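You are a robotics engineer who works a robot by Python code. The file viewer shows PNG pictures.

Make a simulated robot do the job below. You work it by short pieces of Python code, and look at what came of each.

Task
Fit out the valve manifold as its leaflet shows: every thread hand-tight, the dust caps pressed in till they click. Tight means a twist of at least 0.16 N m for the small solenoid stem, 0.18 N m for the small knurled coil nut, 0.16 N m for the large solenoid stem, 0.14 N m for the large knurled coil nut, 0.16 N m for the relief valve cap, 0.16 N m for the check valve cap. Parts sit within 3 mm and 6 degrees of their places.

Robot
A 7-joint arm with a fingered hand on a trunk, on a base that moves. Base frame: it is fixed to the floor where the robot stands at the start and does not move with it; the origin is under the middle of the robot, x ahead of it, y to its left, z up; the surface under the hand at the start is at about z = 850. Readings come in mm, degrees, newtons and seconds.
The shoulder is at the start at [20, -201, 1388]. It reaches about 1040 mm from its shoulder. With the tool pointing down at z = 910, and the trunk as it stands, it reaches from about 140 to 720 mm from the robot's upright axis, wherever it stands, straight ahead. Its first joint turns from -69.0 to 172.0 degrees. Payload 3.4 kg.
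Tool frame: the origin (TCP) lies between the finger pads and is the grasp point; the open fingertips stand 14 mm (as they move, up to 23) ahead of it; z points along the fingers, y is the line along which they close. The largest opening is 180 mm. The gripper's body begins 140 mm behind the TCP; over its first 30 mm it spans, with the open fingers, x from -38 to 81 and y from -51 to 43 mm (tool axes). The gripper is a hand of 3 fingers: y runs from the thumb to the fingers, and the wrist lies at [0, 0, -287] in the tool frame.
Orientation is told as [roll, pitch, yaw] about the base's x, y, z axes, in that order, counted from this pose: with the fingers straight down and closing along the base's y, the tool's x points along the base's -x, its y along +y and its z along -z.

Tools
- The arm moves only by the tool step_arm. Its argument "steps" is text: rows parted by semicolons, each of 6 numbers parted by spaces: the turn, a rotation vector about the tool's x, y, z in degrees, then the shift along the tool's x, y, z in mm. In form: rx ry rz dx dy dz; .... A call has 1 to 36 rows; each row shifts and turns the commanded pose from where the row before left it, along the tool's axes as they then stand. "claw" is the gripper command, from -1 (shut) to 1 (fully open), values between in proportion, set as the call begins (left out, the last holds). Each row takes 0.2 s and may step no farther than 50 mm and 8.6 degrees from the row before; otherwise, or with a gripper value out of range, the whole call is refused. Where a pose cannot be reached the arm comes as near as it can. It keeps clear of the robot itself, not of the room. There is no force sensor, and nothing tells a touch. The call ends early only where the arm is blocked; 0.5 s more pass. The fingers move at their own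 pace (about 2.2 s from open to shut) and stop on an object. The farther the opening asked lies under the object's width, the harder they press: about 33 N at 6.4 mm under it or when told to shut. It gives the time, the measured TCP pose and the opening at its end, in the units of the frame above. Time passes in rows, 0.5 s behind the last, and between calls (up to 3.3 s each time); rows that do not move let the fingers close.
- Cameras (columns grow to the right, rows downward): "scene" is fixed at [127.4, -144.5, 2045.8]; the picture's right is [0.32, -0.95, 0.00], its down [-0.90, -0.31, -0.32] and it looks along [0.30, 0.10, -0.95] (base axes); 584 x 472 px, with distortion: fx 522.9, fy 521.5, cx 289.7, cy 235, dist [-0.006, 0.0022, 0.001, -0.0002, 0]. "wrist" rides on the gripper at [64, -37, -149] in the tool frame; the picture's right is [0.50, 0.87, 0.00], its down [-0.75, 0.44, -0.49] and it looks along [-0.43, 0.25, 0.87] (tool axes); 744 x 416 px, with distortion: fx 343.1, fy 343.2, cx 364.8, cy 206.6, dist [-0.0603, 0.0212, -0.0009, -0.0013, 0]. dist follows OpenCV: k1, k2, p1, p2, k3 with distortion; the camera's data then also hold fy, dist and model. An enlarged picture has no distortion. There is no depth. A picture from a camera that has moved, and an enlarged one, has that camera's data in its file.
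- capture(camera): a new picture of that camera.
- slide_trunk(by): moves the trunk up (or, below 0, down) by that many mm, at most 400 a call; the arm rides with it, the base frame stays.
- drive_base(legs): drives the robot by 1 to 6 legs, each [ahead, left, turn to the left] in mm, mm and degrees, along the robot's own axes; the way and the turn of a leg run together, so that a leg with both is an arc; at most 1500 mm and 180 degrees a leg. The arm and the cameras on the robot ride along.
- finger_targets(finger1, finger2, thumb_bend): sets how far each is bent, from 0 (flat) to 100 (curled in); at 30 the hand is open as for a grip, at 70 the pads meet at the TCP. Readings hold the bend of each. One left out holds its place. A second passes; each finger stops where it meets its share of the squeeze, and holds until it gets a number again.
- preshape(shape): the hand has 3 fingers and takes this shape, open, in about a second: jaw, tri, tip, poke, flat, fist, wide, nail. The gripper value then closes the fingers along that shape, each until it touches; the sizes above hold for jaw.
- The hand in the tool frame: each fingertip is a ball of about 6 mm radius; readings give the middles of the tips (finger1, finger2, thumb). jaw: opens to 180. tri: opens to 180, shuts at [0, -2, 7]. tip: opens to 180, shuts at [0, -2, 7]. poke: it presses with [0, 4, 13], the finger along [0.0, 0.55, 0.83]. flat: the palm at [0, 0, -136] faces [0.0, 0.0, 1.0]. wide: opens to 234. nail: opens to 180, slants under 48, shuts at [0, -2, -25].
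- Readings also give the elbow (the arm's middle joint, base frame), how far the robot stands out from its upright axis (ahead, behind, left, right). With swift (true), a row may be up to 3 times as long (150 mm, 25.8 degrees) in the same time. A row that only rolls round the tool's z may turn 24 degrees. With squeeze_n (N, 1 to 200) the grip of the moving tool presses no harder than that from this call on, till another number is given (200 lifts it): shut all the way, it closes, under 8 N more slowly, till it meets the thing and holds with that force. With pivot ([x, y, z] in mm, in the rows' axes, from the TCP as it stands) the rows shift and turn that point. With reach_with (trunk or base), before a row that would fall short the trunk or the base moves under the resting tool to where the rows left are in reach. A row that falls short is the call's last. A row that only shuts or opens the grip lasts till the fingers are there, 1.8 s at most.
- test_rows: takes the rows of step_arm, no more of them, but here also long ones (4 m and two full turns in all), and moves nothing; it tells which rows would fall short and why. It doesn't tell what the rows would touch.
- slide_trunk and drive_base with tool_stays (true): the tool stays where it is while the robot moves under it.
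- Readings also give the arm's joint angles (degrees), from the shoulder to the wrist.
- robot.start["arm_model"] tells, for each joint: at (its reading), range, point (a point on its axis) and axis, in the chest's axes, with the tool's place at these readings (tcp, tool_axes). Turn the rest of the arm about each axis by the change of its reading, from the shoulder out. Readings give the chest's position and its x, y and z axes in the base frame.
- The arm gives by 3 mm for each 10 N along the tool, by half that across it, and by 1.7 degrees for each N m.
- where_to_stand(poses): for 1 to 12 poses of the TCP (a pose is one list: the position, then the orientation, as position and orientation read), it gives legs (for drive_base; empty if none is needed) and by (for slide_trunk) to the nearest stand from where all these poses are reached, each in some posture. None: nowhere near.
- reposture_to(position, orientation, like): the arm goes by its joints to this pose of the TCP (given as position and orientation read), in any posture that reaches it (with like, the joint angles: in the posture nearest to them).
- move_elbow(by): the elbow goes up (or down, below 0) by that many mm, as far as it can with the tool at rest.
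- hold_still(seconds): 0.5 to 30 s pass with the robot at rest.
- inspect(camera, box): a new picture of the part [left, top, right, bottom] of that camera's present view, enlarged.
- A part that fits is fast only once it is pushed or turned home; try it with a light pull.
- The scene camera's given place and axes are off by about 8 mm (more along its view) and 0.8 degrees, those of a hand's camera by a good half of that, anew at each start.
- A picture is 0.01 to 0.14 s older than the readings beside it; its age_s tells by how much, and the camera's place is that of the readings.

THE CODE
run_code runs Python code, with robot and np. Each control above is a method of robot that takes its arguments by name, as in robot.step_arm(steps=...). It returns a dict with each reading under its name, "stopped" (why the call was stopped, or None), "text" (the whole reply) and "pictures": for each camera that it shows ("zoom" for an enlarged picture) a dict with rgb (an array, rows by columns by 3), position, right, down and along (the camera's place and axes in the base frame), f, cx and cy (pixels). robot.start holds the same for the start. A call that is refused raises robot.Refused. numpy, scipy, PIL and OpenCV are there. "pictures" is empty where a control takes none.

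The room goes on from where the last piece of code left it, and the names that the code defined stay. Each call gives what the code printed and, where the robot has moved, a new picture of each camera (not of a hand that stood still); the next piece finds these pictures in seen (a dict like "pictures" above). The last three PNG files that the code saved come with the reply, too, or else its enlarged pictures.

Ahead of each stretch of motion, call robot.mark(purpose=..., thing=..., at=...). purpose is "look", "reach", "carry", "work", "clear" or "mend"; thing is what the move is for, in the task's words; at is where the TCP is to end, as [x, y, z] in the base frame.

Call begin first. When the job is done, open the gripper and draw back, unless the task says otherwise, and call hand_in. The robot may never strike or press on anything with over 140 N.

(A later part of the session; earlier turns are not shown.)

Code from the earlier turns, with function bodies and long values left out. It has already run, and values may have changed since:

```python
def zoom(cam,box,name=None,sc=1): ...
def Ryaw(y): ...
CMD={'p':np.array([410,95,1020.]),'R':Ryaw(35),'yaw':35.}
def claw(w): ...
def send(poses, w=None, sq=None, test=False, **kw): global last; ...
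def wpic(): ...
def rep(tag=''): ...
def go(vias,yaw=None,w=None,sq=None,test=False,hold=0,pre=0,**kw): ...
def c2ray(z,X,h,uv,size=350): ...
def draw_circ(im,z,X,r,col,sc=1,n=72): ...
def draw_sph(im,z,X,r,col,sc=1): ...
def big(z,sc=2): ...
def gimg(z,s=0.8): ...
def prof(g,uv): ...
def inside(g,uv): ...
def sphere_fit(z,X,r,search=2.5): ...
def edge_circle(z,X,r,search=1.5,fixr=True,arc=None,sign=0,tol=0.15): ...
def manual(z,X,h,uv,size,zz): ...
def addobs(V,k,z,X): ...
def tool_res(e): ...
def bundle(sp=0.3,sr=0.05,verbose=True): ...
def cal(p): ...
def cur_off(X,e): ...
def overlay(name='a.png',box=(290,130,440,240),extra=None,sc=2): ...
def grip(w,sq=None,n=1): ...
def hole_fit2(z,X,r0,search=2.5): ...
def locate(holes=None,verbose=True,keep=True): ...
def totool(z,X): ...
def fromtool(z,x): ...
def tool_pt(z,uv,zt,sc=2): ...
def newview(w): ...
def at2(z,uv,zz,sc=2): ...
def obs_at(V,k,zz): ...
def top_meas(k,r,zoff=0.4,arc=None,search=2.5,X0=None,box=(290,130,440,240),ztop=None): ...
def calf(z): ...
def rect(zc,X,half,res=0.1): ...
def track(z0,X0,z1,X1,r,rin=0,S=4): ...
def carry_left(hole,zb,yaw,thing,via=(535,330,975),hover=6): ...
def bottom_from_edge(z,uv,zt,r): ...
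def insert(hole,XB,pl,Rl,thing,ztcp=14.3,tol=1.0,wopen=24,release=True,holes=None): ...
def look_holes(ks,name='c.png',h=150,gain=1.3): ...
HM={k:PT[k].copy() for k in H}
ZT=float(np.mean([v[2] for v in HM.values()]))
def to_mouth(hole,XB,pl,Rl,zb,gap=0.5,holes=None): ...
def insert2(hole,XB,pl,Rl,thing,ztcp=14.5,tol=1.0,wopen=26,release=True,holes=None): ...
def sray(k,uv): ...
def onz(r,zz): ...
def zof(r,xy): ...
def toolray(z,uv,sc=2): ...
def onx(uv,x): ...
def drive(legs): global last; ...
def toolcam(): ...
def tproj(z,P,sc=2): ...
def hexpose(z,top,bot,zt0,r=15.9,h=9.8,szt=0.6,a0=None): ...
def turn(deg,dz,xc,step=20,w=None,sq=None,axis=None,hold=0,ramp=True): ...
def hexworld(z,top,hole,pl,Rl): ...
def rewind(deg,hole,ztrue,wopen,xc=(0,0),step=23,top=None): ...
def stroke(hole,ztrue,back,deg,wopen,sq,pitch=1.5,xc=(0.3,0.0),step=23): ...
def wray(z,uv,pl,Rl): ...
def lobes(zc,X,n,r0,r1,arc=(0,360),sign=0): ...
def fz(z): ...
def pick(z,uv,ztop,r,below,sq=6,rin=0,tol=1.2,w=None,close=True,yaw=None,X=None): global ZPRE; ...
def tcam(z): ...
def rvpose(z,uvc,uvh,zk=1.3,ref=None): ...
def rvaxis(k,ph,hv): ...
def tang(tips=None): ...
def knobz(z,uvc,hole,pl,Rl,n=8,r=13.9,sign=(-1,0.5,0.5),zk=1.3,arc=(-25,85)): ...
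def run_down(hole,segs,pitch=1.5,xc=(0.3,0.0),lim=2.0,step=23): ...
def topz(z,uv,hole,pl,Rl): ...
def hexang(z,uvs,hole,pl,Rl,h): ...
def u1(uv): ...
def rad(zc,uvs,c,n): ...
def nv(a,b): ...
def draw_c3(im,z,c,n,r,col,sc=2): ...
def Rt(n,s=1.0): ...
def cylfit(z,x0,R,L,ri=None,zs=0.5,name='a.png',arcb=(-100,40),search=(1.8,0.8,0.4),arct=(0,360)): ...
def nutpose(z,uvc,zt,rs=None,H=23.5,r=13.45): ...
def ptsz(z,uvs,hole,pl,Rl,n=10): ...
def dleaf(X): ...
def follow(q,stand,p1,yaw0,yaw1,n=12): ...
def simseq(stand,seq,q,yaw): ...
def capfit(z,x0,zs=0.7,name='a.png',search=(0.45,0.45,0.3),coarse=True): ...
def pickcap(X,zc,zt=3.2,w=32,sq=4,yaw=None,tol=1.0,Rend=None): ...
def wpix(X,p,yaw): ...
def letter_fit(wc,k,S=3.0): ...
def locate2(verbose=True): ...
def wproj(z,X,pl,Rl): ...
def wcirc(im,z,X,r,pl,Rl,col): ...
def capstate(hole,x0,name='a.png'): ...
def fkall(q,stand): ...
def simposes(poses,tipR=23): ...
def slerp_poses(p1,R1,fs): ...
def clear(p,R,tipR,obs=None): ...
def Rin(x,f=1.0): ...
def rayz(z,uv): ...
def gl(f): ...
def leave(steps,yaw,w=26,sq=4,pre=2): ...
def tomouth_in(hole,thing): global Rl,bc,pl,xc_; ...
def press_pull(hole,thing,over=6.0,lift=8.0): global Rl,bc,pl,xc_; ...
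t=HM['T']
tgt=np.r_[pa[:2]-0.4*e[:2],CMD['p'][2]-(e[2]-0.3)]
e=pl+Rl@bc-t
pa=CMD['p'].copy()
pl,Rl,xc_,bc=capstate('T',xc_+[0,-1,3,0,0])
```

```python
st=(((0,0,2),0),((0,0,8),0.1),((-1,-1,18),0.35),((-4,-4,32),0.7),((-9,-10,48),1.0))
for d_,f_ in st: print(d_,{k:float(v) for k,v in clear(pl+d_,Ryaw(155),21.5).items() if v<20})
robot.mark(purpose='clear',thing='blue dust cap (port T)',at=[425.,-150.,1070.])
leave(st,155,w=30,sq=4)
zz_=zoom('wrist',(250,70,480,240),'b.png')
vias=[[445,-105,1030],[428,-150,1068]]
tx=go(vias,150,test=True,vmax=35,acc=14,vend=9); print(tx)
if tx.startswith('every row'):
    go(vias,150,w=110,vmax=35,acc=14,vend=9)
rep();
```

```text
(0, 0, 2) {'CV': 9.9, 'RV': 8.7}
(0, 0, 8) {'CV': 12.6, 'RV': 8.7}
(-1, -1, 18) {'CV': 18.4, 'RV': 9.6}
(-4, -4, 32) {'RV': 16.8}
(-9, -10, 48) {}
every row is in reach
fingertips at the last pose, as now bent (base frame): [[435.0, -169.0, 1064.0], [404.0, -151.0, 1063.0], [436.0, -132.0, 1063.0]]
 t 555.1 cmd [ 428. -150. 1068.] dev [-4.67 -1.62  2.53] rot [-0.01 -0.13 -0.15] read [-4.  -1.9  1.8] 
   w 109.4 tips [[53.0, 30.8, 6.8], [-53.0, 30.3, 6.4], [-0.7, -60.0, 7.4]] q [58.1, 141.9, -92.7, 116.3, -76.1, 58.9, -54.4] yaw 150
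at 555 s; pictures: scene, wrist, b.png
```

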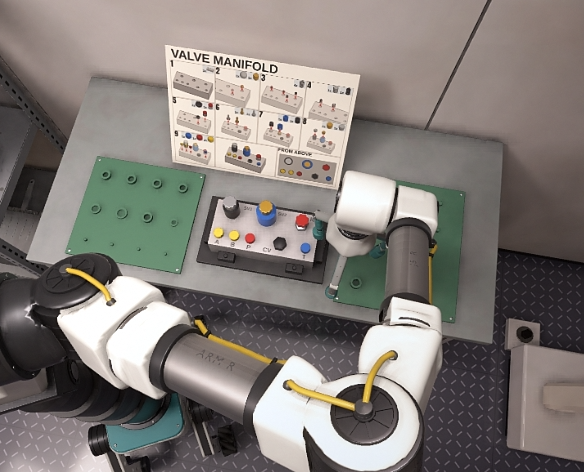

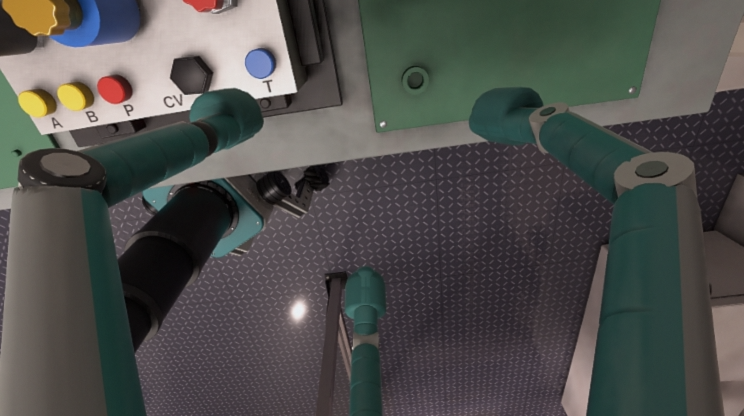

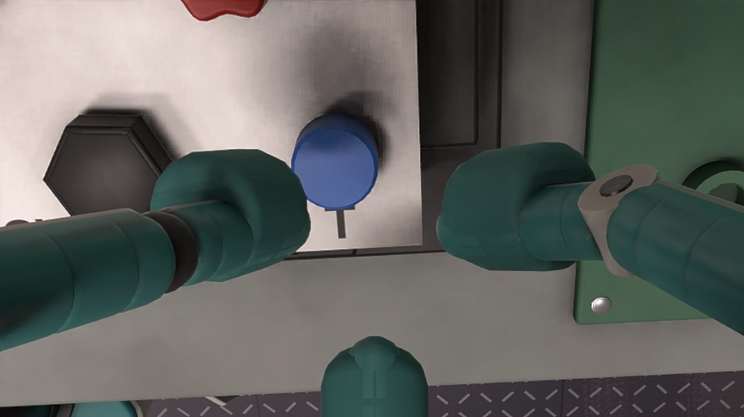

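```python
zoom('scene',(195,185,340,290),'a.png',2)
zw=zoom('wrist',(0,0,300,168),'b.png',2)
pl,Rl=locate2()
o_,Rc_=toolcam()
for h in ('A','B','P','T'):
    Xh=HM[h]+[0,0,12]; xt=Rl.T@(Xh-pl); c=Rc_.T@(xt-o_); u=364.8+343*c[0]/c[2]; v=206.6+343*c[1]/c[2]
    r2=(c[0]**2+c[1]**2)/c[2]**2; k=1-0.0603*r2+0.0212*r2*r2; u=364.8+(u-364.8)*k; v=206.6+(v-206.6)*k
    l_=int(max(0,u-62)); z_=zoom('wrist',(l_,int(v-35),l_+124,int(v+35)))
    try:
        x_,b_=capfit(z_,np.r_[xt,0,0],name=None,zs=3)
        ra=(pl+Rl@o_,Rl@(x_[:3]-o_)/np.linalg.norm(x_[:3]-o_)); zq=zof(ra,HM[h])
        print(h,'top by axis %.2f'%(zq-ZT),'side %.2f'%np.linalg.norm((onz(ra,zq)-HM[h])[:2]))
    except Exception as ex: print(h,ex)
s0=robot.start['pictures']['scene']['rgb']; s1=robot.capture(camera='scene')['pictures']['scene']['rgb']
from PIL import Image as _I
_I.fromarray(np.hstack([s0,s1]).astype(np.uint8)).resize((1752,708)).save('c.png')
```

```text
locate {'L2': 0.98, 'L3': 0.94, 'L4': 0.99, 'L5': 0.99, 'L7': 0.99, 'L8': 0.99} corr [ 0.02  0.17 -0.44 -0.01 -0.    0.09] sd [0.27 0.13 0.49] cost 0.9 
   true-cmd [-4.65 -1.45  2.09] rot [-0.02 -0.13 -0.06]
top [-131.05 -247.75  136.37] tilt deg [-0.2  -0.43] bottom [-131.12 -247.9   156.37] inliers 0.82 of 187
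A top by axis 12.13 side 0.14
top [-109.13 -220.06  137.47] tilt deg [ 0.12 -0.62] bottom [-109.08 -220.27  157.47] inliers 0.78 of 187
B top by axis 12.04 side 0.17
top [ -86.78 -191.8   137.9 ] tilt deg [-0.04 -0.36] bottom [ -86.8  -191.93  157.9 ] inliers 0.87 of 183
P top by axis 11.99 side 0.11
top [ -7.45 -91.95 136.97] tilt deg [-0.02 -0.26] bottom [ -7.46 -92.04 156.97] inliers 0.92 of 194
T top by axis 11.76 side 0.02
at 555 s; pictures: a.png, b.png, c.png
```

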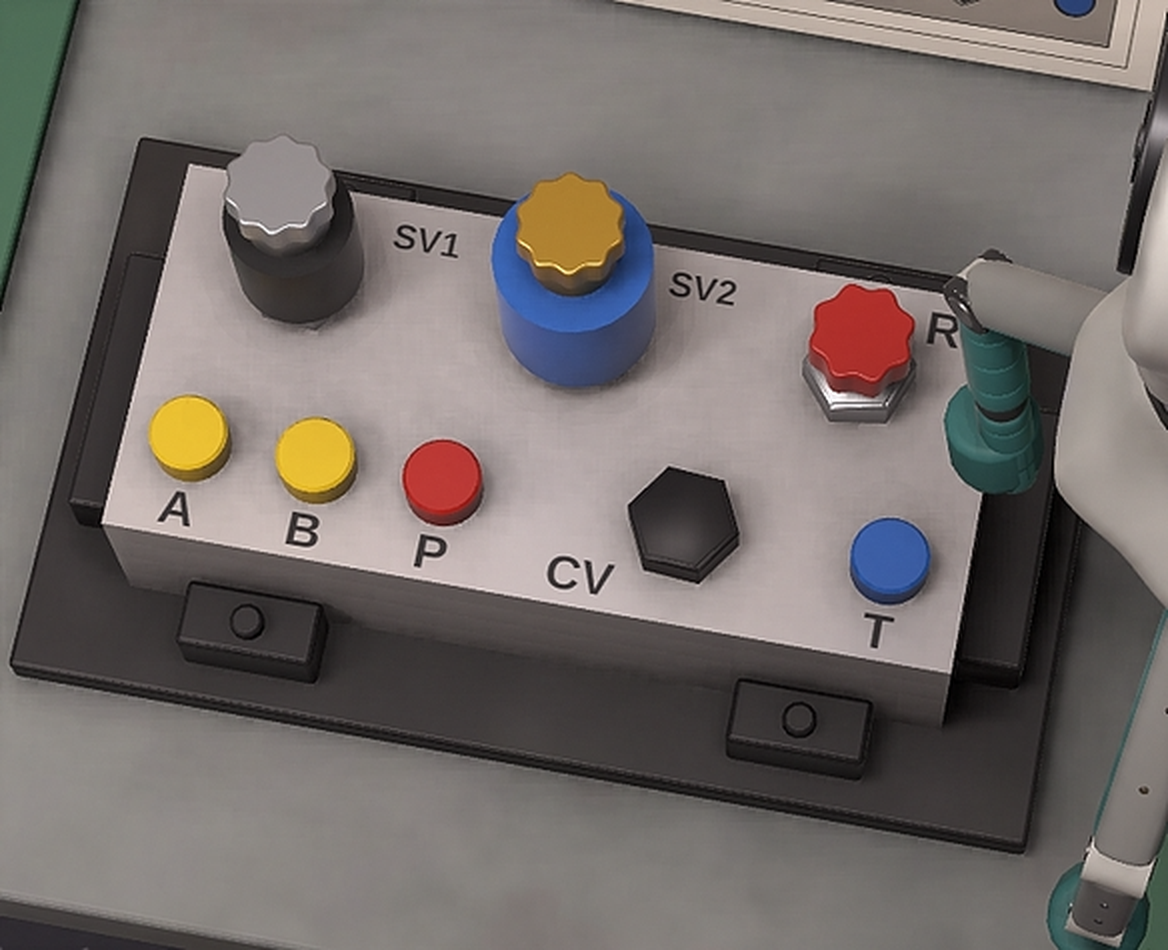

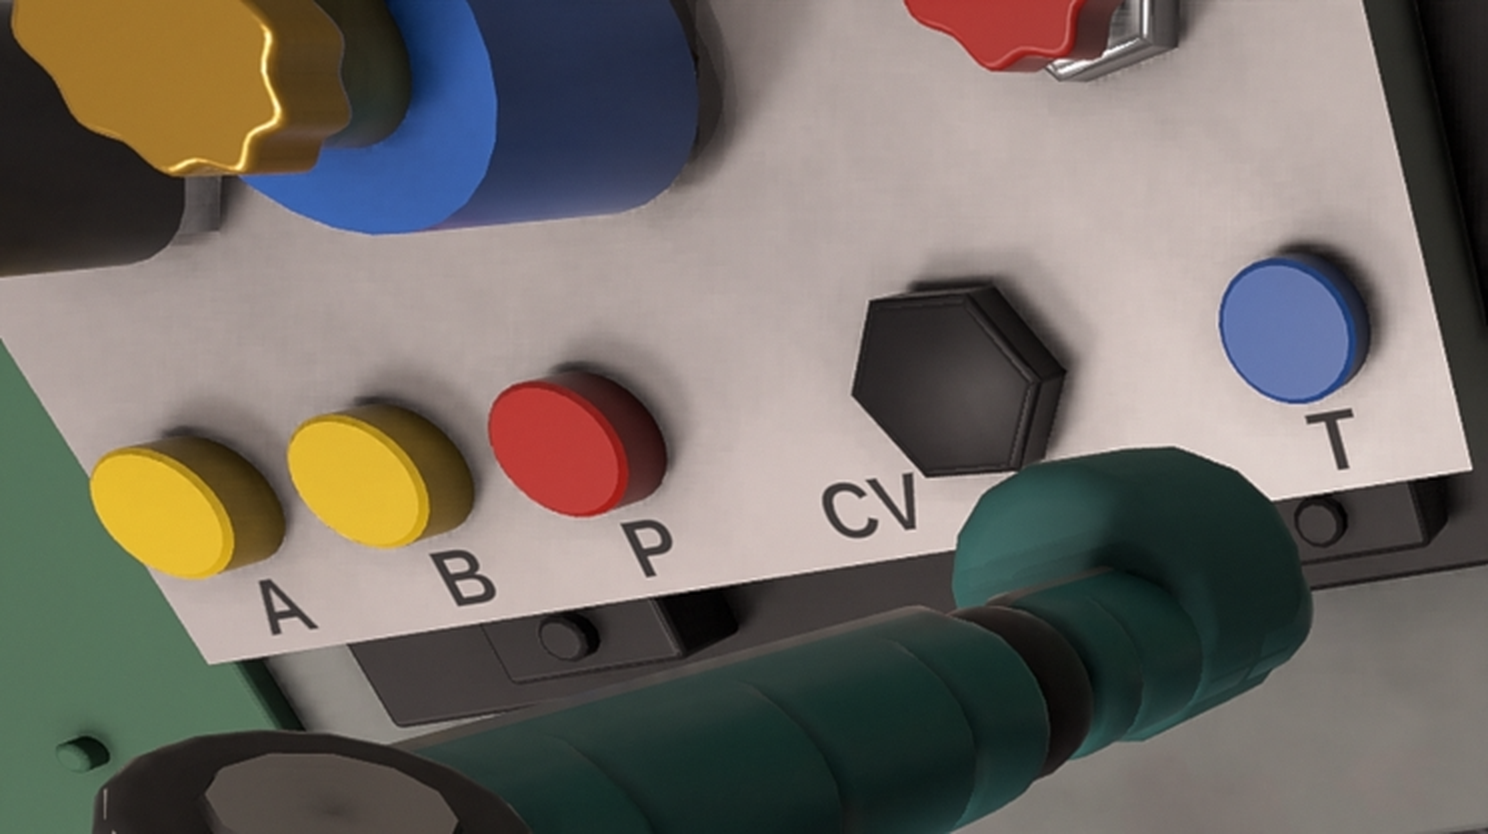

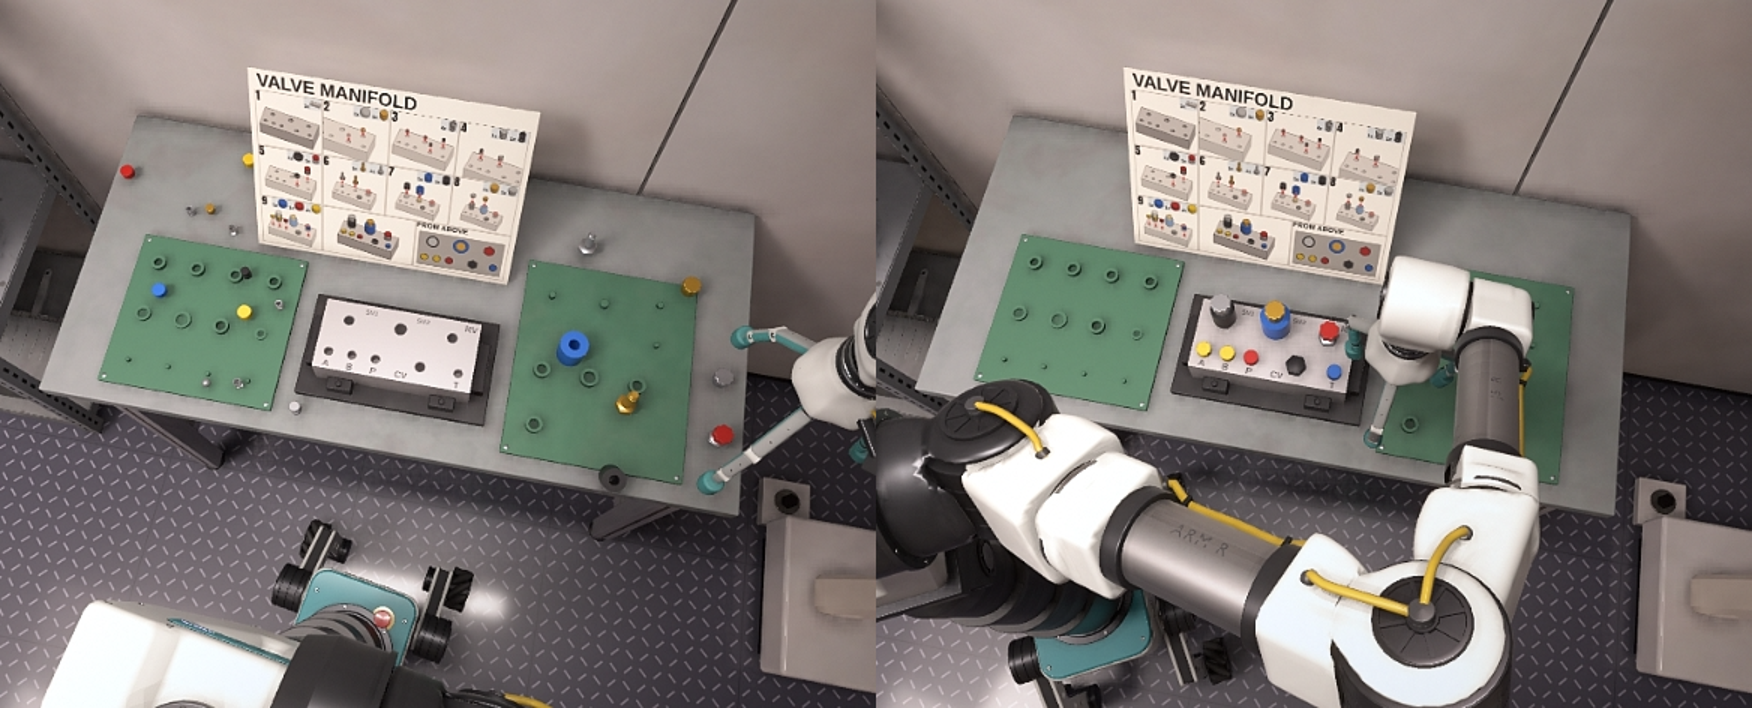

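Request:
hand_in()

```text
Handed in.
```

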